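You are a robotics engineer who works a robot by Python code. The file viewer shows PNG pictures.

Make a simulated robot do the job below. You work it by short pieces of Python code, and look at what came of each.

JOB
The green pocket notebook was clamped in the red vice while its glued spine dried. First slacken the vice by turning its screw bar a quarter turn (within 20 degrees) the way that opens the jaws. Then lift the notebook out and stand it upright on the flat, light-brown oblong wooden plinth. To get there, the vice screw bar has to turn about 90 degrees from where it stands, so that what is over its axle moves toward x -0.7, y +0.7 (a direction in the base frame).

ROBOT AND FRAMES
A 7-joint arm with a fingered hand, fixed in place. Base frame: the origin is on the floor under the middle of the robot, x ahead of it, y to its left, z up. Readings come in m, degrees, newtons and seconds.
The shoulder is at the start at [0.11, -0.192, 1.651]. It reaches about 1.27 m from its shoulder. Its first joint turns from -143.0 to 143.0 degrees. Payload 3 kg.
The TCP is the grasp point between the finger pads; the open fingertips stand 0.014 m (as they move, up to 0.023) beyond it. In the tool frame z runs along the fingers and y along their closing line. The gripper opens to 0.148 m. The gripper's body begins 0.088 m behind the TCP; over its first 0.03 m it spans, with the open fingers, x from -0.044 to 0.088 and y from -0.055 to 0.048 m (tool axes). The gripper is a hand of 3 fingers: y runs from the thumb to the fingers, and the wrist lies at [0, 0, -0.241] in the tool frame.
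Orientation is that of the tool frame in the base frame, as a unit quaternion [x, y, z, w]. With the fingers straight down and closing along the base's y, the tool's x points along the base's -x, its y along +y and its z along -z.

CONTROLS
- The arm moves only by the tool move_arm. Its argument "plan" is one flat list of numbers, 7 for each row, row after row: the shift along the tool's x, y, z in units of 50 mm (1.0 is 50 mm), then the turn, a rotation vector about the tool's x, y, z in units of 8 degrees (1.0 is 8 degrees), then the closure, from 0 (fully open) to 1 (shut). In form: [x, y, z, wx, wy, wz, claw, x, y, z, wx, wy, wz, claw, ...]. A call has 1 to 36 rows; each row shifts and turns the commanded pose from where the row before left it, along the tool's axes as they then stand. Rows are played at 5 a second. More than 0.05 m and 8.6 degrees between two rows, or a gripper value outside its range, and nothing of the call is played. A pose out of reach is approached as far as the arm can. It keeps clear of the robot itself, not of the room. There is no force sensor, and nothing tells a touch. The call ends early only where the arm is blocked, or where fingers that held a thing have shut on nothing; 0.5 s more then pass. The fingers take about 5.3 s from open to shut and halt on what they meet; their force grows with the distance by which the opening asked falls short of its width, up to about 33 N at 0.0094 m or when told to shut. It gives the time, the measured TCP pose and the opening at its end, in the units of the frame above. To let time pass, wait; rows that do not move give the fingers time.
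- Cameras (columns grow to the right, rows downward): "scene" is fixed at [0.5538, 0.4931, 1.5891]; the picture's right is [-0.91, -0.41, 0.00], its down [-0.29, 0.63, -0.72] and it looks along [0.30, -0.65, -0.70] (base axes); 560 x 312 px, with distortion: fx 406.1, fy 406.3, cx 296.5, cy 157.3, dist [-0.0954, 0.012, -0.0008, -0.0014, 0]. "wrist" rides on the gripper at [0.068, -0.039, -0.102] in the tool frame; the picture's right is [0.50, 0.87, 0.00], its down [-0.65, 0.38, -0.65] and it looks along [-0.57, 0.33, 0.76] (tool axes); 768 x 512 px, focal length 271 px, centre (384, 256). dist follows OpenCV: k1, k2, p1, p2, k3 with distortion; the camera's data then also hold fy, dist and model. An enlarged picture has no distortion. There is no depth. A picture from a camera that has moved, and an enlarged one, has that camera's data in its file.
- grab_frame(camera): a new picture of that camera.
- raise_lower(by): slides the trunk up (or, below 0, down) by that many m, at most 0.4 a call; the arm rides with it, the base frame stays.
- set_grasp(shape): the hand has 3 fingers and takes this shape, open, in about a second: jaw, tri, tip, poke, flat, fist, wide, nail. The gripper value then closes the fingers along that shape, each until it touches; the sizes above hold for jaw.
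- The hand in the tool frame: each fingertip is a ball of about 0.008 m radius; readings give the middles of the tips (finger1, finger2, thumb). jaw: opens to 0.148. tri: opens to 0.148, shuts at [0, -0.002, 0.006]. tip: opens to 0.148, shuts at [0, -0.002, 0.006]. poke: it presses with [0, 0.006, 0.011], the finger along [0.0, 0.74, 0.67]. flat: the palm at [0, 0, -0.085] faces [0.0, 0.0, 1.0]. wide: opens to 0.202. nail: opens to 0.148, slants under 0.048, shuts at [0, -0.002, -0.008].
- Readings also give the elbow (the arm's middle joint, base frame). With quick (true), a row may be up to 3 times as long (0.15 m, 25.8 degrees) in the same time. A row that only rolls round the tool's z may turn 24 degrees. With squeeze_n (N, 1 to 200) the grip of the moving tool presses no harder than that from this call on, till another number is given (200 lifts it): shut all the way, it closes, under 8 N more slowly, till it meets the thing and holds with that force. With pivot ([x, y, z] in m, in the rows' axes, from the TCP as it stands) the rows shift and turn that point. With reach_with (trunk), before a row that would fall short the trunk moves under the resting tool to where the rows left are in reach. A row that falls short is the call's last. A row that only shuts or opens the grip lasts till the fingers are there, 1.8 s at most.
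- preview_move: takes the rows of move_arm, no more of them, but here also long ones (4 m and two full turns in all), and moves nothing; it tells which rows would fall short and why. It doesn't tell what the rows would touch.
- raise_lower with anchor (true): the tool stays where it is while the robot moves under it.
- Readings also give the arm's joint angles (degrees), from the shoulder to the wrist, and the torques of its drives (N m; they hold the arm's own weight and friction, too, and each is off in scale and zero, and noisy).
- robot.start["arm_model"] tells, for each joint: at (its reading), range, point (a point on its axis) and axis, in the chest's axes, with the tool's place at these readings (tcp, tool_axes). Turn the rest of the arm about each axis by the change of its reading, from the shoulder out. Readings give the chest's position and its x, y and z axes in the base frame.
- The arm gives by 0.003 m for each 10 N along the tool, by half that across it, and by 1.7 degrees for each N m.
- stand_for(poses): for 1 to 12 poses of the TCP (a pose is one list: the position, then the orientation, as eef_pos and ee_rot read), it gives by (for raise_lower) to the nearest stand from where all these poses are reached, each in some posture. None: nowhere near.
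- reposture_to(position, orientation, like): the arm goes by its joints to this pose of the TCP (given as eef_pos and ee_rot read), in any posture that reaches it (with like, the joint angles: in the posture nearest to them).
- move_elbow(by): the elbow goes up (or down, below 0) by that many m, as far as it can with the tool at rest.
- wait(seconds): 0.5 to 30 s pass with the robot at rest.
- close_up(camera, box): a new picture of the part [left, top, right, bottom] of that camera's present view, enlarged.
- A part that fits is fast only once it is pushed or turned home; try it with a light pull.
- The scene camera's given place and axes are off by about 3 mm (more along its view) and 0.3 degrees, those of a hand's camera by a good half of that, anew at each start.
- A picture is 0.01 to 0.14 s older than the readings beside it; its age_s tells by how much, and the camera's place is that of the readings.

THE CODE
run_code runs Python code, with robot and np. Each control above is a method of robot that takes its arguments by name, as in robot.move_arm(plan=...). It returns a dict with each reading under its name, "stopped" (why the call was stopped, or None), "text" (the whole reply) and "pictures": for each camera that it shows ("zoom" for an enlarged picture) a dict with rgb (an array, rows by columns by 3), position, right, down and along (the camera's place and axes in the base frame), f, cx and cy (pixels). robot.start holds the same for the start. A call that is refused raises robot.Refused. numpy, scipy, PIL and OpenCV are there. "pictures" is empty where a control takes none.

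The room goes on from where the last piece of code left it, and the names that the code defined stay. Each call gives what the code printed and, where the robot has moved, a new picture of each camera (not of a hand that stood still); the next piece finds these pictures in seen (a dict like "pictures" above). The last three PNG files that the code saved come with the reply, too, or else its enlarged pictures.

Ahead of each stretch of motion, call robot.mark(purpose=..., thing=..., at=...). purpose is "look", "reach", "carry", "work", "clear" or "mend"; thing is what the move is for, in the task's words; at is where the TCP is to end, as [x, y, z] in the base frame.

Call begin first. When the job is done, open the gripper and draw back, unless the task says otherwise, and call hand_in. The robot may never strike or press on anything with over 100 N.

Request:
begin()

```text
The code runs in /workdir/runs/start0.
t: 0.0
eef_pos: [0.8477, -0.3171, 1.1234]
ee_rot: [-0.001, 1.0, 0.001, -0.001]
finger_gap: 0.1479
shape: jaw
fingertips: [[0.0709, 0.0409, 0.006], [-0.0703, 0.0406, 0.0066], [-0.0002, -0.0823, 0.0062]]
joint angles: [50.4, 21.2, -30.4, 10.7, -25.8, -38.9, -94.5]
joint torques: [-1.22, 17.68, -6.18, 4.66, -0.22, 0.02, -0.04]
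elbow: [0.5865, -0.2987, 1.38]
trunk travel left (down, up): [-0.769, 0.121]
chest position: [0.0025, -0.003, 1.5672]
chest axes: [[1.0, 0.0, -0.002], [0.0, 1.0, 0.0018], [0.002, -0.0018, 1.0]]
at 0 s; pictures: scene, wrist
```

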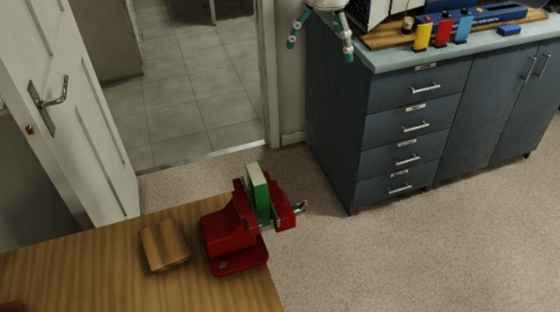

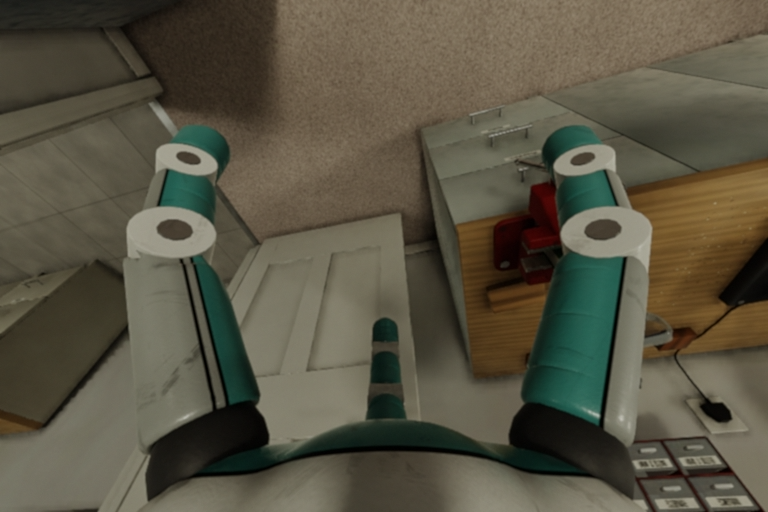

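```python
print(robot.start.keys())
for k,v in robot.start.items():
    if k!='pictures': print(k, v)
for k,v in robot.start['pictures'].items():
    print(k,{a:b for a,b in v.items() if a!='rgb'})
r=robot.close_up(camera='scene', box=[180,150,330,290])
print(r['text'])
print({a:b for a,b in r['pictures']['zoom'].items() if a!='rgb'}, r['pictures']['zoom']['rgb'].shape)
z1=r['pictures']['zoom']
r=robot.close_up(camera='scene', box=[250,175,330,245]); z2=r['pictures']['zoom']
r=robot.close_up(camera='wrist', box=[460,130,620,330]); z3=r['pictures']['zoom']
```

```text
dict_keys(['stopped', 'text', 't', 'eef_pos', 'ee_rot', 'finger_gap', 'shape', 'fingertips', 'joint angles', 'joint torques', 'elbow', 'trunk travel left (down, up)', 'chest position', 'chest axes', 'pictures', 'arm_model'])
stopped None
text t: 0.0
eef_pos: [0.8477, -0.3171, 1.1234]
ee_rot: [-0.001, 1.0, 0.001, -0.001]
finger_gap: 0.1479
shape: jaw
fingertips: [[0.0709, 0.0409, 0.006], [-0.0703, 0.0406, 0.0066], [-0.0002, -0.0823, 0.0062]]
joint angles: [50.4, 21.2, -30.4, 10.7, -25.8, -38.9, -94.5]
joint torques: [-1.22, 17.68, -6.18, 4.66, -0.22, 0.02, -0.04]
elbow: [0.5865, -0.2987, 1.38]
trunk travel left (down, up): [-0.769, 0.121]
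chest position: [0.0025, -0.003, 1.5672]
chest axes: [[1.0, 0.0, -0.002], [0.0, 1.0, 0.0018], [0.002, -0.0018, 1.0]]
t 0.0
eef_pos [0.8477, -0.3171, 1.1234]
ee_rot [-0.001, 1.0, 0.001, -0.001]
finger_gap 0.1479
shape jaw
fingertips [[0.0709, 0.0409, 0.006], [-0.0703, 0.0406, 0.0066], [-0.0002, -0.0823, 0.0062]]
joint angles [50.4, 21.2, -30.4, 10.7, -25.8, -38.9, -94.5]
joint torques [-1.22, 17.68, -6.18, 4.66, -0.22, 0.02, -0.04]
elbow [0.5865, -0.2987, 1.38]
trunk travel left (down, up) [-0.769, 0.121]
chest position [0.0025, -0.003, 1.5672]
chest axes [[1.0, 0.0, -0.002], [0.0, 1.0, 0.0018], [0.002, -0.0018, 1.0]]
arm_model {'at': [50.37, 21.19, -30.44, 10.68, -25.82, -38.85, -94.48], 'range': [[-141.0, 141.0], [-24.0, 37.0], [-36.0, 36.0], [-17.0, 37.0], [-164.0, 164.0], [-39.0, 39.0], [-172.0, 172.0]], 'point': [[0.1066, -0.189, 0.0856], [0.1596, -0.2529, -0.1321], [0.2754, -0.3294, -0.1977], [0.5842, -0.2925, -0.185], [0.6551, -0.298, -0.1492], [0.8429, -0.3128, -0.1972], [0.8431, -0.313, -0.2572]], 'axis': [[0.002, -0.0018, -1.0], [-2.3106, -1.9134, -0.0012], [-0.5644, 0.6827, -1.7931], [0.5, -3.654, -1.5486], [0.8903, -0.0689, 0.4501], [-0.2346, -2.9908, 0.0061], [0.0032, -0.0023, -1.0]], 'slides': [False, False, False, False, False, False, False], 'tcp': [0.8436, -0.3134, -0.4379], 'tool_axes': [[-1.0, 0.0, -0.0032], [0.0, 1.0, -0.0023], [0.0032, -0.0023, -1.0]]}
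scene {'position': array([0.5538, 0.4931, 1.5891]), 'right': array([-0.9114, -0.4114,  0.    ]), 'down': array([-0.2865,  0.6346, -0.7178]), 'along': array([ 0.2953, -0.6542, -0.6963]), 'f': 406.1, 'cx': 296.5, 'cy': 157.3, 'fy': 406.3, 'dist': array([-0.0954,  0.012 , -0.0008, -0.0014,  0.    ]), 'model': 'radial', 'age_s': 0.046}
wrist {'position': array([ 0.7795, -0.3559,  1.2249]), 'right': array([-0.5003,  0.8658,  0.0023]), 'down': array([0.656 , 0.3773, 0.6537]), 'along': array([ 0.5652,  0.3285, -0.7567]), 'f': 270.9, 'cx': 384.0, 'cy': 256.0, 'age_s': 0.026}
2.19 times; it has an f, cx and cy of its own
{'position': array([0.5538, 0.4931, 1.5891]), 'right': array([-0.9114, -0.4114,  0.    ]), 'down': array([-0.2865,  0.6346, -0.7178]), 'along': array([ 0.2953, -0.6542, -0.6963]), 'f': 889.0, 'cx': 372.4, 'cy': 16.0, 'age_s': 0.046} (312, 560, 3)
at 0 s; pictures: 002_zoom.png, 003_zoom.png, 004_zoom.png
```

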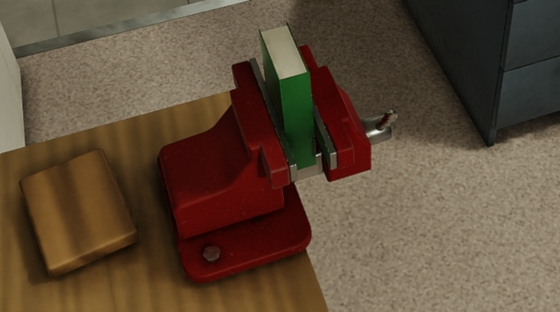

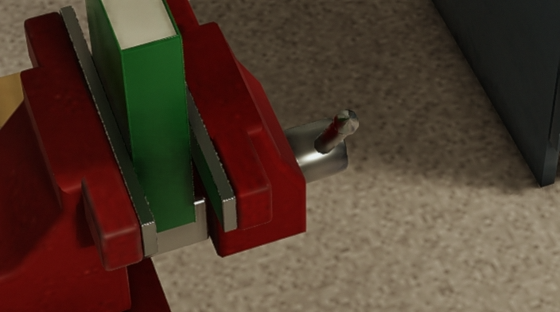

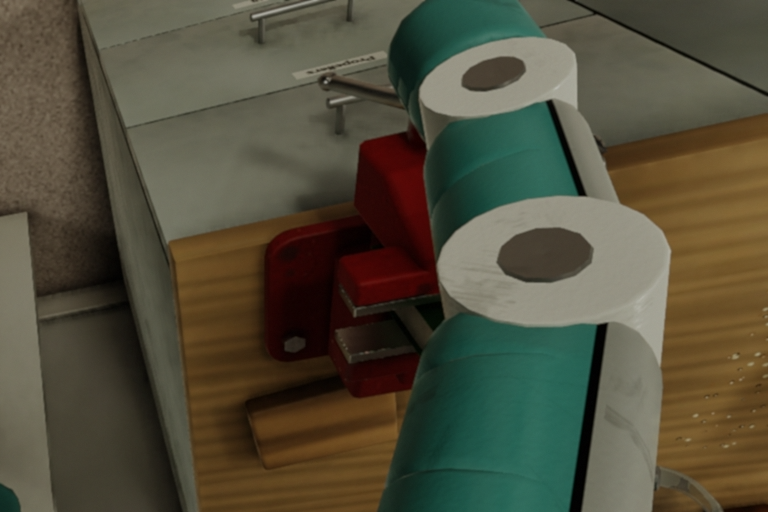

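```python
import cv2
from PIL import Image
from scipy.spatial.transform import Rotation as Rot
def ray(c,u,v):
    if 'dist' in c and c['dist'] is not None:
        K=np.array([[c['f'],0,c['cx']],[0,c.get('fy',c['f']),c['cy']],[0,0,1]])
        p=cv2.undistortPoints(np.array([[[u,v]]],float),K,np.array(c['dist']))[0,0]
        x,y=p
    else:
        x=(u-c['cx'])/c['f']; y=(v-c['cy'])/c['f']
    d=np.array(c['along'])+x*np.array(c['right'])+y*np.array(c['down'])
    return np.array(c['position']),d/np.linalg.norm(d)
def proj(c,P):
    P=np.array(P,float); d=P-np.array(c['position'])
    x=d@np.array(c['right']); y=d@np.array(c['down']); z=d@np.array(c['along'])
    x=x/z;y=y/z
    if 'dist' in c and c['dist'] is not None:
        k1,k2,p1,p2,k3=c['dist']; r2=x*x+y*y; k=1+k1*r2+k2*r2*r2+k3*r2**3
        x,y=x*k+2*p1*x*y+p2*(r2+2*x*x), y*k+p1*(r2+2*y*y)+2*p2*x*y
    return np.stack([c['cx']+c['f']*x,c['cy']+c.get('fy',c['f'])*y],-1)
def tri(*obs):
    A=np.zeros((3,3));b=np.zeros(3);rs=[]
    for c,u,v in obs:
        o,d=ray(c,u,v);M=np.eye(3)-np.outer(d,d);A+=M;b+=M@o;rs.append((o,M))
    P=np.linalg.solve(A,b)
    return P,[round(float(np.linalg.norm(M@(P-o))),4) for o,M in rs]
def onz(c,u,v,z):
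    o,d=ray(c,u,v);return o+d*(z-o[2])/d[2]
def cu(cam,box):
    return robot.close_up(camera=cam,box=box)['pictures']['zoom']
def save(c,name,s=2):
    im=Image.fromarray(np.array(c['rgb']).astype(np.uint8)); im=im.resize((im.width*s,im.height*s),Image.BICUBIC); im.save(name)
np.set_printoptions(precision=4,suppress=True)
z4=cu('scene',[270,190,320,225]); z5=cu('wrist',[490,135,570,195]); z6=cu('scene',[215,155,295,235])
for z in (z2,z3,z4,z5,z6): print(z['f'],z['cx'],z['cy'])
save(z4,'a.png');save(z5,'b.png',1);save(z6,'c.png')
S0=robot.start['pictures']['scene'];W0=robot.start['pictures']['wrist']
```

```text
1795.1 308.5 -78.3
693.5 -15.4 322.6
3599.5 293.2 -290.2
2311.8 -861.9 1032.5
1572.8 441.6 8.6
at 0 s; pictures: a.png, b.png, c.png
```

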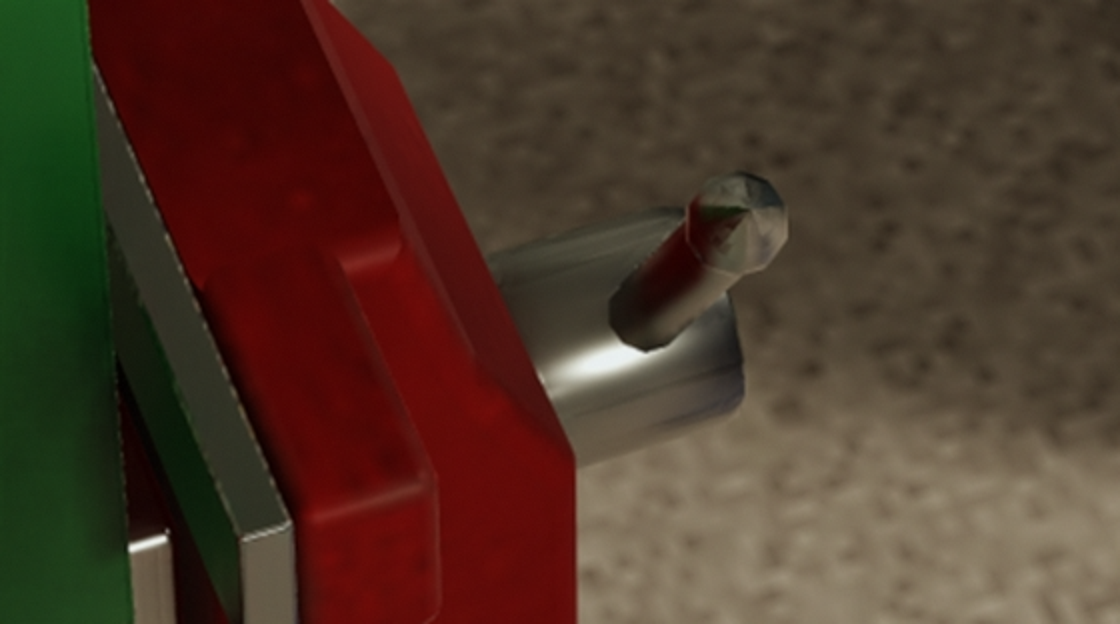

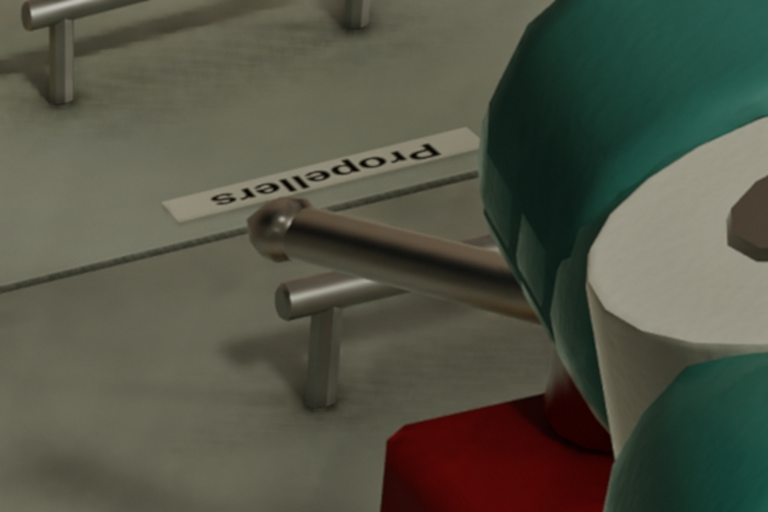

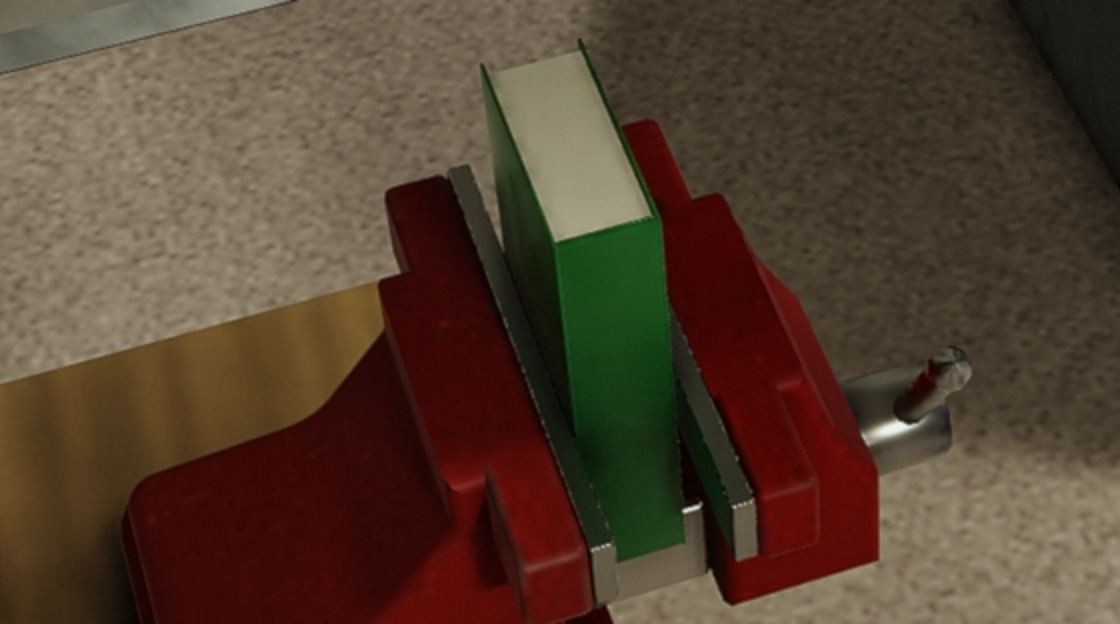

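```python
z7=cu('wrist',[480,210,570,315]); z8=cu('scene',[130,210,210,285]); z9=cu('scene',[195,215,290,290])
save(z7,'a.png',2);save(z8,'b.png',2);save(z9,'c.png')
```

```text
at 0 s; pictures: a.png, b.png, c.png
```

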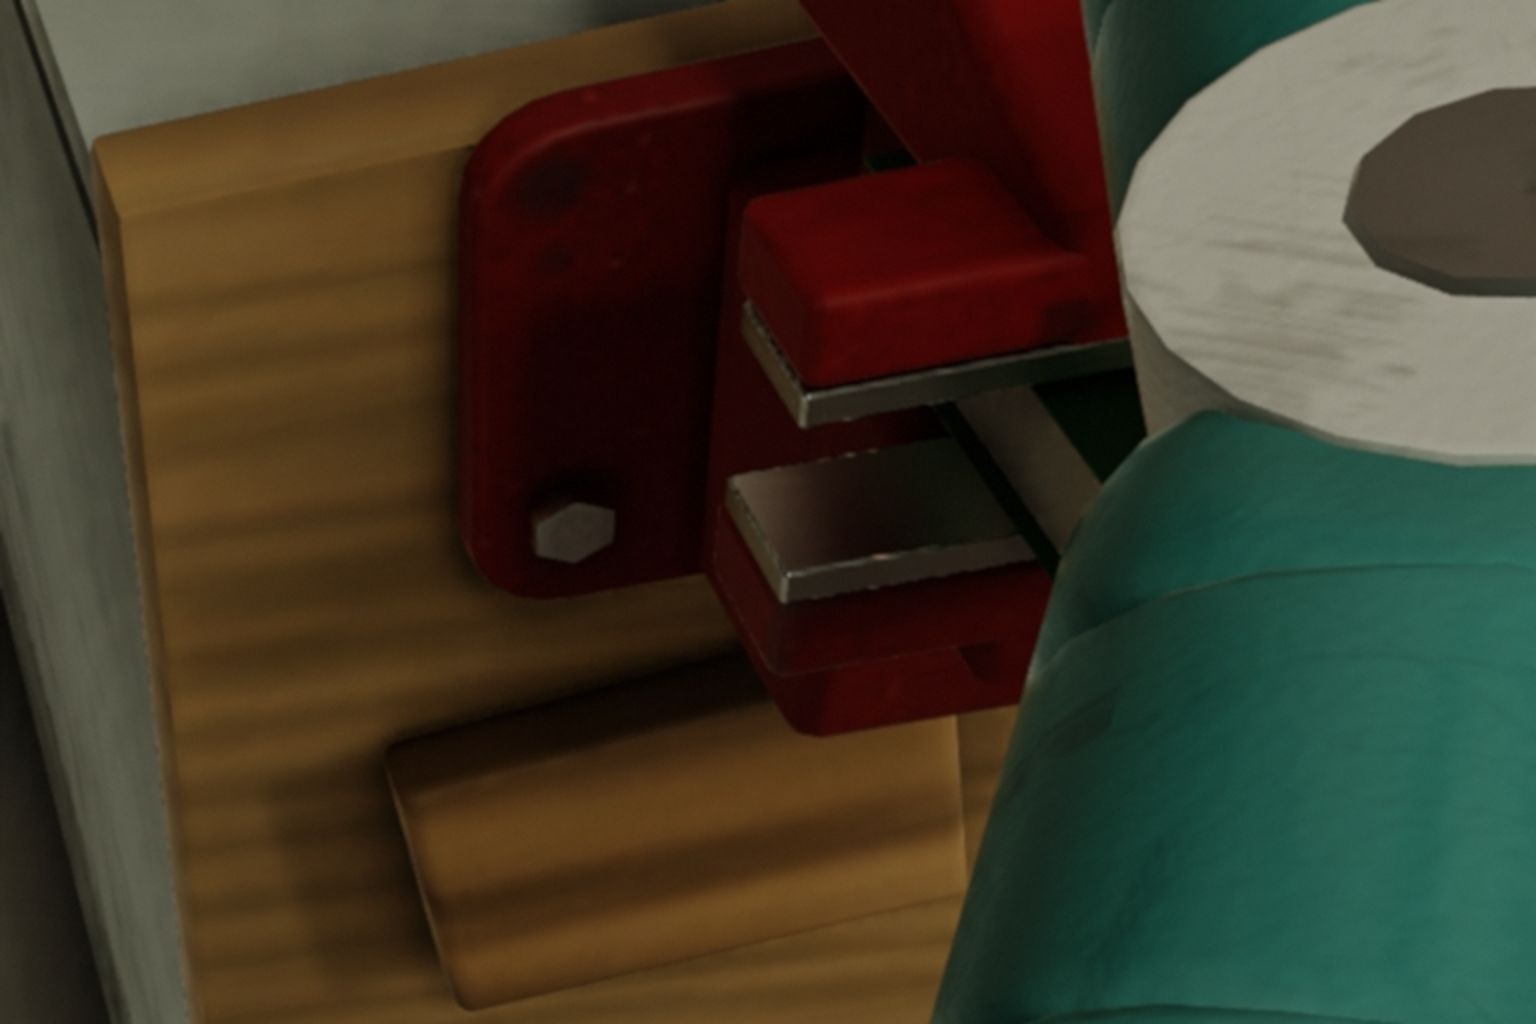

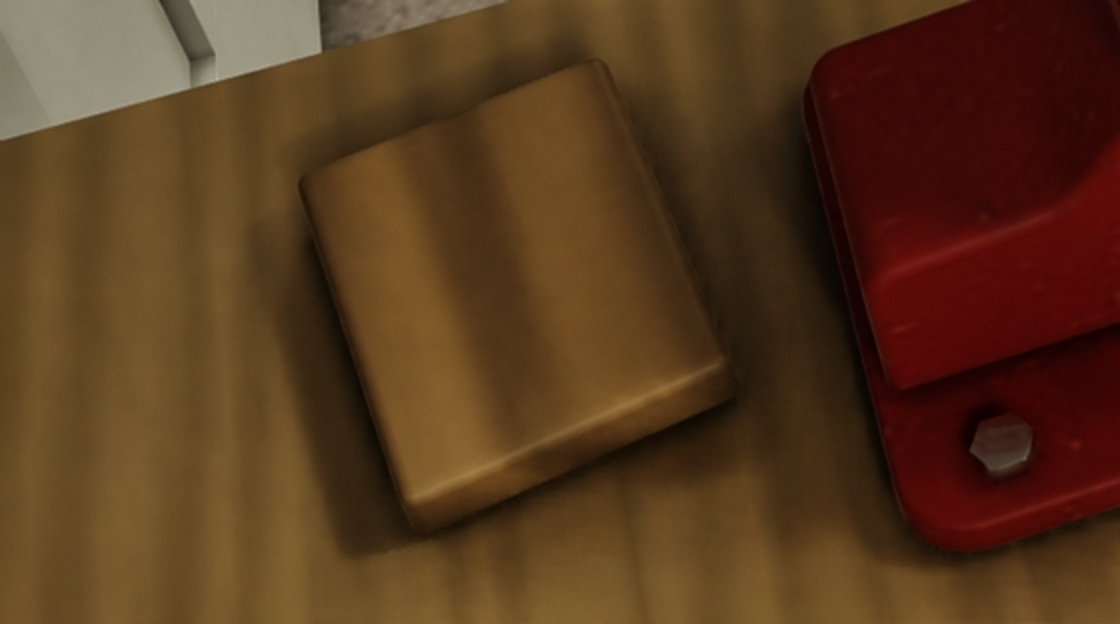

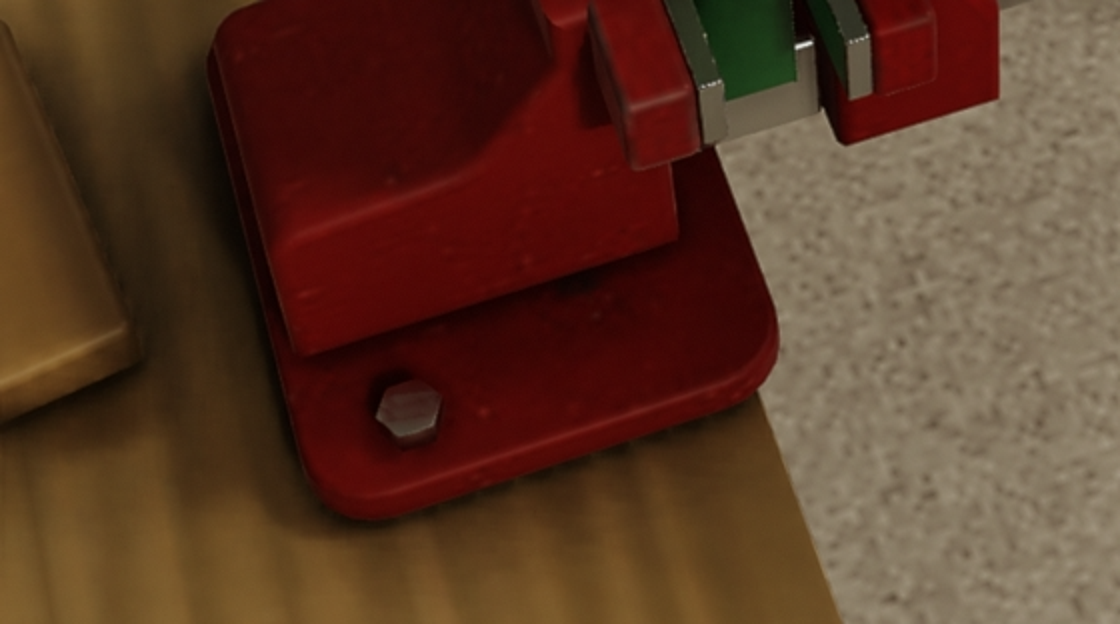

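```python
print('fixed plate top far inner',tri((z6,469/2,165/2),(z7,789/2,573/2)))
print('fixed plate top far outer',tri((z6,448/2,169/2),(z7,784/2,602/2)))
print('plinth far-left',tri((z8,301/2,180/2),(z7,465/2,1008/2)))
print('plinth far-right',tri((z8,600/2,60/2),(z7,405/2,795/2)))
print('plinth near-left',tri((z8,408/2,503/2),(z7,965/2,890/2)))
```

```text
fixed plate top far inner (array([ 0.9174, -0.0242,  0.9264]), [0.0011, 0.0011])
fixed plate top far outer (array([ 0.922 , -0.0201,  0.9266]), [0.0011, 0.0011])
plinth far-left (array([1.1128, 0.1469, 0.8174]), [0.002, 0.002])
plinth far-right (array([1.0611, 0.0765, 0.8176]), [0.0018, 0.0018])
plinth near-left (array([1.0188, 0.2166, 0.8177]), [0.0014, 0.0014])
at 0 s; pictures: none, as the robot has not moved
```

```python
zj=0.9265
A=onz(z6,469/2,165/2,zj);B=onz(z6,612/2,544/2,zj);C=onz(z6,733/2,504/2,zj);D=onz(z7,803/2,427/2,zj);A2=onz(z7,789/2,573/2,zj)
print(A,B,C,D,A2)
w=(B-A)/np.linalg.norm(B-A);print('w',w,np.degrees(np.arctan2(w[1],w[0])),np.linalg.norm(B-A))
a=np.array([w[1],-w[0],0]); print('a',a)
O=(A+B)/2;O[2]=0
def vf(P): d=np.array(P)-O; return np.array([d@a,d@w,d[2]])
def bf(p): return O+a*p[0]+w*p[1]+np.array([0,0,p[2]])
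print('C',vf(C),'D',vf(D),'A2',vf(A2))
def onplane(c,u,v,n,P0):
    o,d=ray(c,u,v);return o+d*((P0-o)@n)/(d@n)
# notebook left face is in the plane a=0
for uv in [(482,65),(556,243),(617,562)]:
    print('nb',vf(onplane(z6,uv[0]/2,uv[1]/2,a,O)))
zt=onplane(z6,556/2,243/2,a,O)[2]
for uv in [(482,65),(556,243),(660,217),(582,39)]:
    print('nbtop',vf(onz(z6,uv[0]/2,uv[1]/2,zt)))
print('nb far edge by wrist',vf(onz(z7,935/2,404/2,zj)),vf(onz(z7,1020/2,535/2,zj)))
# hub
print('hub centre approx',vf(onplane(z4,640/2,340/2,w,O)))
print('hub end', vf(onplane(z4,715/2,310/2,w,O)))
for aa in np.arange(-0.13,-0.08,0.005):
    print(round(aa,3),vf(onplane(z4,737/2,223/2,a,bf([aa,0,0]))),vf(onplane(z5,279,229,a,bf([aa,0,0]))))
for uv in [(301,180),(600,60),(728,355),(408,503)]:
    P=onz(z8,uv[0]/2,uv[1]/2,0.8176);print(P,vf(P))
```

```text
[ 0.9185 -0.0244  0.9265] [0.8183 0.0772 0.9265] [0.7955 0.0529 0.9265] [ 0.8944 -0.047   0.9265] [ 0.9161 -0.025   0.9265]
w [-0.7021  0.7121  0.    ] 134.5967008055134 0.14280807469564827
a [0.7121 0.7021 0.    ]
C [-0.0333  0.0701  0.9265] D [-0.0331 -0.0705  0.9265] A2 [-0.0021 -0.0701  0.9265]
nb [ 0.     -0.0299  1.0062]
nb [-0.      0.0414  1.0113]
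nb [0.     0.0753 0.9237]
nbtop [ 0.0009 -0.0249  1.0113]
nbtop [0.     0.0414 1.0113]
nbtop [-0.0265  0.042   1.0113]
nbtop [-0.0262 -0.0251  1.0113]
nb far edge by wrist [-0.0328 -0.0521  0.9265] [-0.0016 -0.0363  0.9265]
hub centre approx [-0.1085 -0.      0.8465]
hub end [-0.119  -0.      0.8482]
-0.13 [-0.13   -0.0201  0.8386] [-0.13   -0.0568  0.8307]
-0.125 [-0.125  -0.0078  0.8546] [-0.125  -0.053   0.8209]
-0.12 [-0.12    0.0045  0.8707] [-0.12   -0.0492  0.8111]
-0.115 [-0.115   0.0167  0.8867] [-0.115  -0.0454  0.8014]
-0.11 [-0.11    0.029   0.9028] [-0.11   -0.0416  0.7916]
-0.105 [-0.105   0.0413  0.9189] [-0.105  -0.0379  0.7818]
-0.1 [-0.1     0.0535  0.9349] [-0.1    -0.0341  0.772 ]
-0.095 [-0.095   0.0658  0.951 ] [-0.095  -0.0303  0.7623]
-0.09 [-0.09    0.0781  0.967 ] [-0.09   -0.0265  0.7525]
-0.085 [-0.085   0.0903  0.9831] [-0.085  -0.0227  0.7427]
[1.1152 0.1464 0.8176] [ 0.2599 -0.0878  0.8176]
[1.0632 0.0759 0.8176] [ 0.1735 -0.1015  0.8176]
[0.9698 0.1441 0.8176] [0.1549 0.0126 0.8176]
[1.0205 0.2163 0.8176] [0.2417 0.0284 0.8176]
at 0 s; pictures: none, as the robot has not moved
```

```python
Z=np.array([0,0,1.])
def Rbar(th,sg=1):
    t=np.radians(th);x=sg*(np.sin(t)*w+np.cos(t)*Z);z=a;y=np.cross(z,x);return Rot.from_matrix(np.stack([x,y,z],1))
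def Rnb(sg=1,yaw=0):
    return Rot.from_euler('z',yaw,degrees=True)*Rot.from_matrix(np.stack([sg*w,sg*a,-Z],1))
def pose(p,R): return [float(v) for v in list(p)+list(R.as_quat())]
PL=np.array([1.042,0.146,0.8176])
for sg in (1,-1):
    ps=[pose(bf([-0.2,0,0.85]),Rbar(30,sg)),pose(bf([-0.118,0,0.85]),Rbar(30,sg)),pose(bf([-0.118,0,0.85]),Rbar(120,sg)),pose(bf([-0.013,0,0.98]),Rnb(sg)),pose(bf([-0.013,0,1.08]),Rnb(sg)),pose(PL+[0,0,0.26],Rnb(sg)),pose(PL+[0,0,0.11],Rnb(sg))]
    print(sg,robot.stand_for(poses=ps)['text'])
    for p in ps: print('   ',robot.stand_for(poses=[p])['text'])
zh=cu('scene',[275,0,370,70]);save(zh,'a.png')
# front face of moving jaw
for ww in (0.03,0.035,0.04,0.045):
    print(ww,[vf(onplane(z6,u/2,v/2,w,bf([0,ww,0]))) for u,v in [(878,470),(878,560),(732,604),(803,380),(684,543),(701,507)]])
print(vf(onz(z6,803/2,380/2,zj)),vf(onz(z6,722/2,195/2,zj)))
```

```text
1 by: None
    by: -0.2
    by: -0.2
    by: -0.2
    by: -0.2
    by: -0.1
    by: None
    by: None
-1 by: None
    by: -0.2
    by: -0.2
    by: -0.2
    by: -0.2
    by: -0.1
    by: None
    by: None
0.03 [array([-0.0883,  0.03  ,  0.8675]), array([-0.0883,  0.03  ,  0.8243]), array([-0.0427,  0.03  ,  0.8244]), array([-0.0665,  0.03  ,  0.9172]), array([-0.0296,  0.03  ,  0.8603]), array([-0.0353,  0.03  ,  0.8744])]
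0.035 [array([-0.0865,  0.035 ,  0.8743]), array([-0.0864,  0.035 ,  0.8316]), array([-0.0413,  0.035 ,  0.8317]), array([-0.0648,  0.035 ,  0.9236]), array([-0.0284,  0.035 ,  0.8672]), array([-0.034 ,  0.035 ,  0.8813])]
0.04 [array([-0.0847,  0.04  ,  0.8812]), array([-0.0846,  0.04  ,  0.8389]), array([-0.0399,  0.04  ,  0.839 ]), array([-0.0632,  0.04  ,  0.9301]), array([-0.0271,  0.04  ,  0.8742]), array([-0.0326,  0.04  ,  0.8881])]
0.045 [array([-0.0828,  0.045 ,  0.8881]), array([-0.0828,  0.045 ,  0.8462]), array([-0.0385,  0.045 ,  0.8463]), array([-0.0616,  0.045 ,  0.9365]), array([-0.0258,  0.045 ,  0.8812]), array([-0.0313,  0.045 ,  0.8949])]
[-0.0641  0.0372  0.9265] [-0.0648 -0.0349  0.9265]
at 0 s; pictures: scene, wrist, a.png
```

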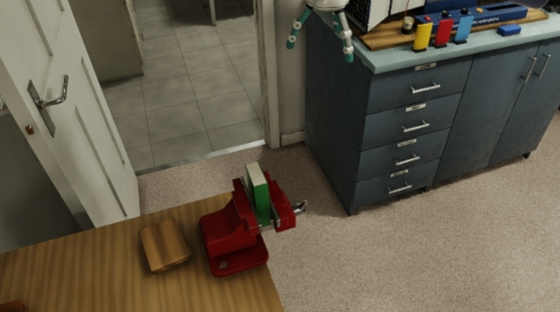

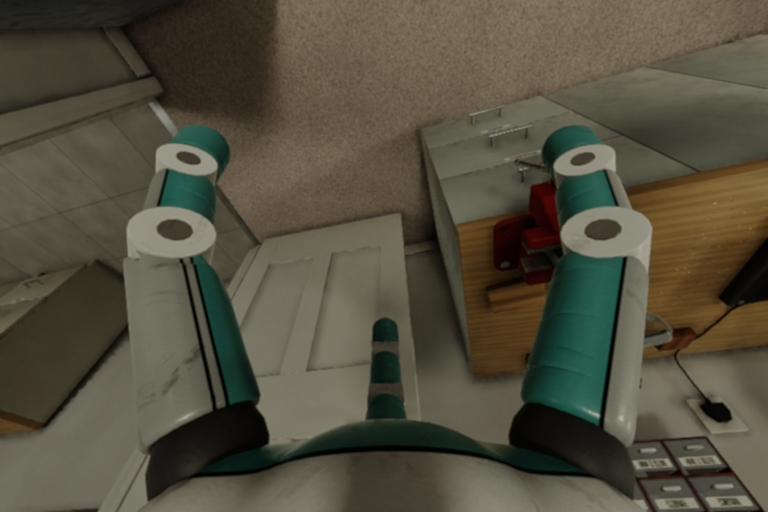

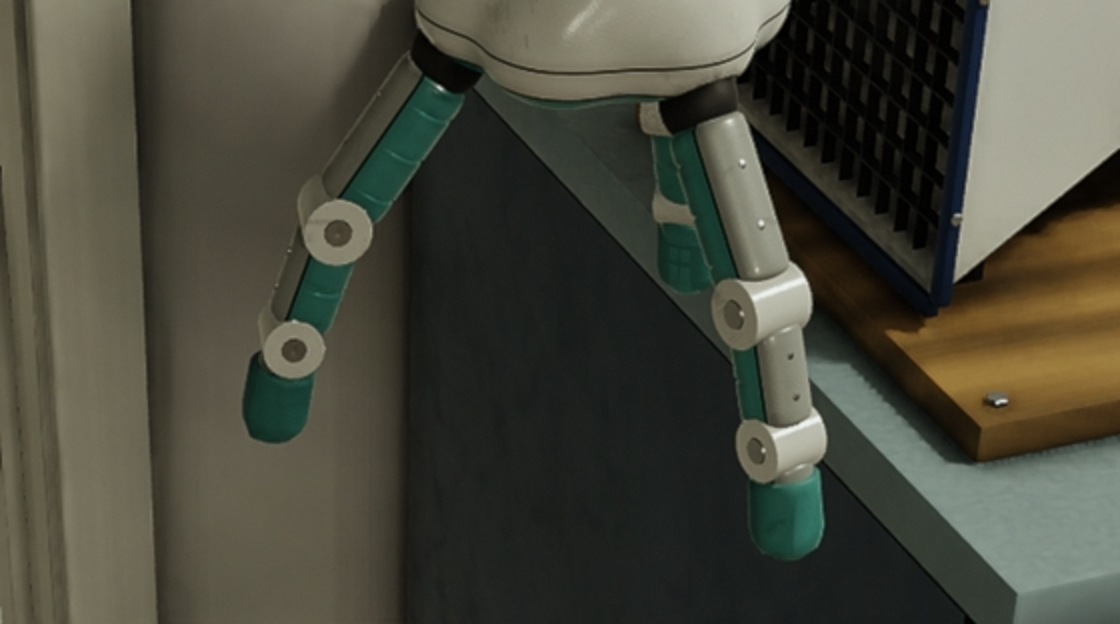

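```python
from scipy.optimize import least_squares
AM=robot.start['arm_model'];q0=np.array(AM['at']);rng=np.array(AM['range']);pts=np.array(AM['point']);axs=np.array(AM['axis'])
ch0=np.array(robot.start['chest position']);chA=np.array(robot.start['chest axes']).T
def fk(q,dz=0,full=False):
    R=np.eye(3);t=np.zeros(3);J=[]
    for i in range(7):
        J.append(R@pts[i]+t)
        Ri=Rot.from_rotvec(axs[i]*np.radians(q[i]-q0[i])).as_matrix()
        t=t+R@(pts[i]-Ri@pts[i]);R=R@Ri
    p=R@np.array(AM['tcp'])+t;Rt=R@np.array(AM['tool_axes']).T
    c=ch0+[0,0,dz]
    if full: return c+chA@p,Rot.from_matrix(chA@Rt),[c+chA@j for j in J]
    return c+chA@p,Rot.from_matrix(chA@Rt)
gain=np.linalg.norm(axs,axis=1)
def ik(p,R,qi,dz=0):
    def f(q):
        pp,RR=fk(q,dz);return np.r_[(pp-p)*100,(RR*R.inv()).as_rotvec()*30,np.radians(q-qi)*gain*0.1]
    s=least_squares(f,np.clip(qi,rng[:,0]+1e-3,rng[:,1]-1e-3),bounds=(rng[:,0],rng[:,1]),max_nfev=60)
    pp,RR=fk(s.x,dz);return s.x,np.linalg.norm(pp-p),np.degrees((RR*R.inv()).magnitude())
print(fk(q0)[0],fk(q0)[1].as_quat())
def Rg(az,tilt,sg=1):
    # tool z leans from straight down toward azimuth az; y horizontal
    h=np.array([np.cos(np.radians(az)),np.sin(np.radians(az)),0]);t=np.radians(tilt)
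    z=np.sin(t)*h-np.cos(t)*Z;y=sg*np.cross(Z,h);x=np.cross(y,z);return Rot.from_matrix(np.stack([x,y,z],1))
for az in (-36,-15,0,20,54):
    print(az,[ (t,robot.stand_for(poses=[pose(PL+[0,0,0.10],Rg(az,t)),pose(PL+[0,0,0.2],Rg(az,t))])['text']) for t in (10,20,30,45,60)])
for az in (-45.4,134.6):
    print(az,[ (t,robot.stand_for(poses=[pose(bf([-0.013,0,0.975]),Rg(az,t)),pose(bf([-0.013,0,1.06]),Rg(az,t))])['text']) for t in (10,20,30,45,60)])
```

```text
[ 0.8452 -0.3156  1.127 ] [ 0.      1.     -0.0002  0.0006]
-36 [(10, 'by: None'), (20, 'by: None'), (30, 'by: None'), (45, 'by: None'), (60, 'by: None')]
-15 [(10, 'by: None'), (20, 'by: None'), (30, 'by: None'), (45, 'by: -0.4'), (60, 'by: -0.5')]
0 [(10, 'by: None'), (20, 'by: None'), (30, 'by: None'), (45, 'by: -0.5'), (60, 'by: -0.4')]
20 [(10, 'by: None'), (20, 'by: None'), (30, 'by: -0.3'), (45, 'by: -0.5'), (60, 'by: -0.4')]
54 [(10, 'by: None'), (20, 'by: None'), (30, 'by: None'), (45, 'by: -0.4'), (60, 'by: -0.5')]
-45.4 [(10, 'by: -0.1'), (20, 'by: -0.1'), (30, 'by: -0.1'), (45, 'by: -0.1'), (60, 'by: -0.2')]
134.6 [(10, 'by: -0.3'), (20, 'by: -0.3'), (30, 'by: None'), (45, 'by: None'), (60, 'by: None')]
at 0 s; pictures: scene, wrist
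```

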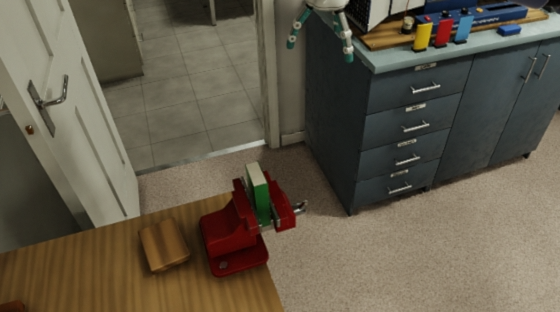

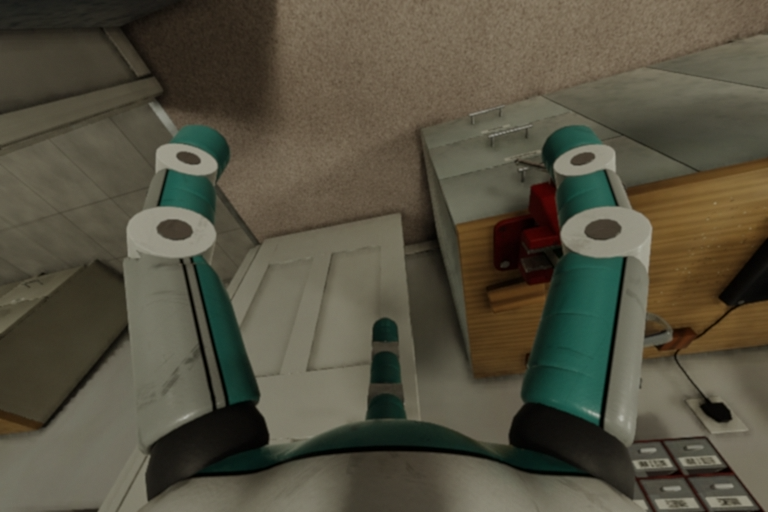

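```python
print('cab corner',onz(S0,350,215,0),onz(S0,305,150,0),onz(S0,528,157,0))
cc=onz(S0,350,215,0)
for z in (0.8,0.85,0.9,0.95): print(z,onz(S0,375,67,z))
print('door',onz(S0,140,215,0),onz(W0,400,214,0),onz(W0,262,240,0))
rs=np.random.RandomState(0)
def best(p,R,dz,n=6,qi=None):
    out=[]
    for k in range(n):
        q=rng[:,0]+rs.rand(7)*(rng[:,1]-rng[:,0]) if k else (q0 if qi is None else qi)
        out.append(ik(p,R,q,dz))
    return out
for dz in (-0.25,-0.3,-0.35,-0.4):
  for tilt in (35,40,45):
    for az in (5,20):
        q,e,ea=ik(PL+[0,0,0.10],Rg(az,tilt),np.array([60,10,-10,10,0,-25,-90.]),dz)
        print(dz,tilt,az,q.round(0),round(e,4),round(ea,1),fk(q,dz,True)[2][3].round(2))
```

```text
cab corner [ 0.82   -0.7368  0.    ] [ 1.2081 -1.0746  0.    ] [-0.     -1.5558  0.    ]
0.8 [ 0.8216 -0.7989  0.8   ]
0.85 [ 0.8046 -0.717   0.85  ]
0.9 [ 0.7876 -0.6351  0.9   ]
0.95 [ 0.7707 -0.5533  0.95  ]
door [ 1.7664 -0.3048  0.    ] [1.3991 0.1026 0.    ] [ 1.9358 -0.4846  0.    ]
-0.25 35 5 [-13.  24.  -6.  10. -13. -25. -74.] 0.0463 5.1 [0.6  0.03 1.14]
-0.25 35 20 [-10.  24.  -5.  10.  -2. -25. -91.] 0.0422 4.5 [ 0.61 -0.01  1.14]
-0.25 40 5 [-14.  24.  -6.  10. -15. -23. -72.] 0.0371 3.8 [0.6  0.03 1.13]
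-0.25 40 20 [-10.  24.  -5.  10.  -2. -23. -91.] 0.032 3.1 [ 0.61 -0.01  1.13]
-0.25 45 5 [-14.  24.  -6.  10. -18. -22. -71.] 0.0285 2.7 [0.6  0.04 1.12]
-0.25 45 20 [-10.  24.  -5.  10.  -2. -21. -91.] 0.0223 2.0 [ 0.61 -0.01  1.12]
-0.3 35 5 [-13.  26.  -6.  10. -13. -26. -74.] 0.0428 5.0 [0.6  0.03 1.12]
-0.3 35 20 [-10.  26.  -5.  10.  -2. -26. -91.] 0.0388 4.4 [ 0.62 -0.01  1.12]
-0.3 40 5 [-14.  25.  -6.  10. -15. -25. -73.] 0.0331 3.6 [0.6  0.03 1.11]
-0.3 40 20 [-10.  25.  -5.  10.  -2. -24. -91.] 0.0281 3.0 [ 0.62 -0.01  1.11]
-0.3 45 5 [-14.  25.  -6.  10. -17. -23. -72.] 0.0238 2.4 [0.6  0.04 1.1 ]
-0.3 45 20 [-10.  25.  -5.  10.  -2. -23. -91.] 0.0177 1.7 [ 0.62 -0.01  1.1 ]
-0.35 35 5 [-13.  27.  -6.  10. -12. -27. -74.] 0.0419 5.1 [0.6  0.03 1.1 ]
-0.35 35 20 [-10.  27.  -5.  10.  -1. -27. -91.] 0.038 4.6 [ 0.62 -0.01  1.1 ]
-0.35 40 5 [-13.  27.  -6.  10. -14. -26. -73.] 0.0317 3.7 [0.6  0.03 1.09]
-0.35 40 20 [-10.  27.  -5.  10.  -2. -26. -91.] 0.0268 3.0 [ 0.62 -0.01  1.09]
-0.35 45 5 [-14.  26.  -6.  10. -16. -24. -72.] 0.0219 2.4 [0.6  0.04 1.08]
-0.35 45 20 [-10.  26.  -5.  10.  -2. -24. -91.] 0.016 1.7 [ 0.62 -0.01  1.08]
-0.4 35 5 [-13.  28.  -6.  10. -11. -28. -75.] 0.0433 5.5 [0.6  0.02 1.08]
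-0.4 35 20 [-10.  28.  -5.  10.  -1. -28. -90.] 0.0395 5.0 [ 0.62 -0.01  1.08]
-0.4 40 5 [-13.  28.  -6.  10. -13. -27. -74.] 0.0327 4.0 [0.6  0.03 1.07]
-0.4 40 20 [-10.  28.  -5.  10.  -1. -27. -90.] 0.0281 3.4 [ 0.62 -0.01  1.07]
-0.4 45 5 [-14.  28.  -6.  10. -16. -26. -73.] 0.0226 2.6 [0.6  0.04 1.06]
-0.4 45 20 [-10.  28.  -5.  10.  -1. -25. -91.] 0.0169 1.9 [ 0.62 -0.01  1.06]
at 0 s; pictures: none, as the robot has not moved
```

```python
import time
t0=time.time()
for (dz,tilt,az) in [(-0.3,30,20),(-0.35,45,20),(-0.35,60,10)]:
    print(dz,tilt,az)
    for q,e,ea in sorted(best(PL+[0,0,0.10],Rg(az,tilt),dz,14),key=lambda r:r[1])[:8]:
        print('  ',q.round(0),round(e,4),round(ea,1),fk(q,dz,True)[2][3].round(2))
print(time.time()-t0)
```

```text
-0.3 30 20
   [-10.  26.  -5.  10.  -2. -27. -91.] 0.0498 6.0 [ 0.62 -0.01  1.12]
   [-10.  26.  -5.  10.  -2. -27. -91.] 0.0498 6.0 [ 0.62 -0.01  1.12]
   [-10.  26.  -5.  10.  -2. -27. -91.] 0.0498 6.0 [ 0.62 -0.01  1.12]
   [-10.  26.  -5.  10.  -2. -27. -91.] 0.0498 6.0 [ 0.62 -0.01  1.12]
   [-10.  26.  -5.  10.  -2. -27. -91.] 0.0498 6.0 [ 0.62 -0.01  1.12]
   [-10.  26.  -5.  10.  -2. -27. -91.] 0.0498 6.0 [ 0.62 -0.01  1.12]
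   [-10.  26.  -5.  10.  -2. -27. -91.] 0.0498 6.0 [ 0.62 -0.01  1.12]
   [ -4.  26.  -8.  -5. 164.   7. 103.] 0.0512 7.5 [ 0.62 -0.03  1.12]
-0.35 45 20
   [-10.  26.  -5.  10.  -2. -24. -91.] 0.016 1.7 [ 0.62 -0.01  1.08]
   [-10.  26.  -5.  10.  -2. -24. -91.] 0.016 1.7 [ 0.62 -0.01  1.08]
   [-10.  26.  -5.  10.  -2. -24. -91.] 0.016 1.7 [ 0.62 -0.01  1.08]
   [-10.  26.  -5.  10.  -2. -24. -91.] 0.016 1.7 [ 0.62 -0.01  1.08]
   [-10.  26.  -5.  10.  -2. -24. -91.] 0.016 1.7 [ 0.62 -0.01  1.08]
   [ -3.  26.  -9.  -5. 164.   4. 103.] 0.0188 2.6 [ 0.63 -0.04  1.09]
   [ -3.  26.  -9.  -5. 164.   4. 103.] 0.0188 2.6 [ 0.63 -0.04  1.09]
   [ -3.  26.  -9.  -5. 164.   4. 103.] 0.0188 2.6 [ 0.63 -0.04  1.09]
-0.35 60 10
   [-28.  25.   5.  11.  -6. -20. -80.] 0.0 0.0 [0.59 0.04 1.04]
   [-21.  23.   3.  -0. 161.   3. 113.] 0.0 0.0 [0.6  0.   1.01]
   [ -7.  27. -12.   5. -28. -16. -63.] 0.0 0.0 [0.6  0.03 1.1 ]
   [ -3.  23. -16.  12. -28. -21. -74.] 0.0 0.0 [0.59 0.03 1.03]
   [ -8.  27. -11.   5. -27. -15. -63.] 0.0 0.0 [0.6  0.03 1.1 ]
   [-13.  27.  -7.   5. -23. -15. -66.] 0.0 0.0 [0.6  0.04 1.11]
   [ -6.  24.  -6.  -1. 136.   3. 134.] 0.0 0.0 [ 0.63 -0.04  1.04]
   [-11.  26.  -1.  -4. 129.   1. 142.] 0.0001 0.0 [ 0.63 -0.04  1.07]
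2.1810250282287598
at 0 s; pictures: none, as the robot has not moved
```

```python
p_cmd=np.array(robot.start['eef_pos']);R_cmd=Rot.from_quat(robot.start['ee_rot'])
def rows_from(p,R,seq):
    out=[]
    for pn,Rn,g in seq:
        out+=list(R.inv().apply(pn-p)/0.05)+list(np.degrees((R.inv()*Rn).as_rotvec())/8)+[g]
        p,R=pn,Rn
    return [float(v) for v in out]
seq=[(p_cmd+[0.01*i,0,0],R_cmd,0) for i in range(1,16)]
print(robot.preview_move(plan=rows_from(p_cmd,R_cmd,seq))['text'])
print([round(ik(s[0],s[1],q0)[1],3) for s in seq])
for tilt in (30,35,40,45,50,55,60,70):
    print(tilt,robot.stand_for(poses=[pose(PL+[0,0,0.10],Rg(20,tilt))])['text'], robot.preview_move(plan=rows_from(p_cmd,R_cmd,[(PL+[0,0,0.10],Rg(20,tilt),0)]))['text'])
```

```text
would fall short: row 11, 12, 13, 14, 15 (row 11: the arm can't take that pose from this posture; short by 0.012 m and 0.0 degrees; no clear posture reaches the last pose from here; it does with the tool turned by [0.0, -15.0, 0.0] degrees about the base axes; with reach_with the robot looks for a place from which the rows are in reach)
fingertips at the last pose, as now bent (base frame): [[0.926, -0.275, 1.118], [1.068, -0.275, 1.118], [0.997, -0.398, 1.118]]
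[np.float64(0.0), np.float64(0.0), np.float64(0.0), np.float64(0.0), np.float64(0.001), np.float64(0.007), np.float64(0.013), np.float64(0.019), np.float64(0.025), np.float64(0.031), np.float64(0.037), np.float64(0.043), np.float64(0.049), np.float64(0.056), np.float64(0.062)]
30 by: -0.4 would fall short: row 1 (row 1: the arm can't take that pose from this posture; short by 0.133 m and 9.0 degrees; the last pose is in reach with the trunk moved by -0.3 m; with reach_with the robot looks for a place from which the rows are in reach)
fingertips at the last pose, as now bent (base frame): [[0.974, 0.165, 0.877], [1.089, 0.207, 0.949], [1.073, 0.07, 0.913]]
35 by: -0.5 would fall short: row 1 (row 1: the arm can't take that pose from this posture; short by 0.104 m and 7.0 degrees; the last pose is in reach with the trunk moved by -0.2 m; with reach_with the robot looks for a place from which the rows are in reach)
fingertips at the last pose, as now bent (base frame): [[0.977, 0.166, 0.873], [1.087, 0.206, 0.954], [1.074, 0.07, 0.914]]
40 by: -0.5 would fall short: row 1 (row 1: the arm can't take that pose from this posture; short by 0.077 m and 6.0 degrees; the last pose is in reach with the trunk moved by -0.15 m; with reach_with the robot looks for a place from which the rows are in reach)
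fingertips at the last pose, as now bent (base frame): [[0.981, 0.167, 0.868], [1.083, 0.204, 0.959], [1.074, 0.07, 0.914]]
45 by: -0.5 would fall short: row 1 (row 1: the arm can't take that pose from this posture; short by 0.056 m and 5.0 degrees; the last pose is in reach with the trunk moved by -0.1 m; with reach_with the robot looks for a place from which the rows are in reach)
fingertips at the last pose, as now bent (base frame): [[0.986, 0.169, 0.864], [1.08, 0.203, 0.964], [1.074, 0.07, 0.914]]
50 by: -0.4 would fall short: row 1 (row 1: the arm can't take that pose from this posture; short by 0.041 m and 4.0 degrees; the last pose is in reach with the trunk moved by -0.1 m; with reach_with the robot looks for a place from which the rows are in reach)
fingertips at the last pose, as now bent (base frame): [[0.99, 0.171, 0.86], [1.076, 0.202, 0.969], [1.075, 0.07, 0.915]]
55 by: -0.4 would fall short: row 1 (row 1: the arm can't take that pose from this posture; short by 0.033 m and 4.0 degrees; the last pose is in reach with the trunk moved by -0.1 m; with reach_with the robot looks for a place from which the rows are in reach)
fingertips at the last pose, as now bent (base frame): [[0.995, 0.172, 0.857], [1.071, 0.2, 0.973], [1.075, 0.071, 0.915]]
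60 by: -0.4 would fall short: row 1 (row 1: the arm can't take that pose from this posture; short by 0.029 m and 3.0 degrees; the last pose is in reach with the trunk moved by -0.1 m; with reach_with the robot looks for a place from which the rows are in reach)
fingertips at the last pose, as now bent (base frame): [[1.0, 0.174, 0.854], [1.067, 0.199, 0.977], [1.075, 0.071, 0.916]]
70 by: -0.4 would fall short: row 1 (row 1: the arm can't take that pose from this posture; short by 0.033 m and 5.0 degrees; the last pose is in reach with the trunk moved by -0.1 m; with reach_with the robot looks for a place from which the rows are in reach)
fingertips at the last pose, as now bent (base frame): [[1.011, 0.178, 0.849], [1.057, 0.195, 0.983], [1.076, 0.071, 0.916]]
at 0 s; pictures: scene, wrist
```

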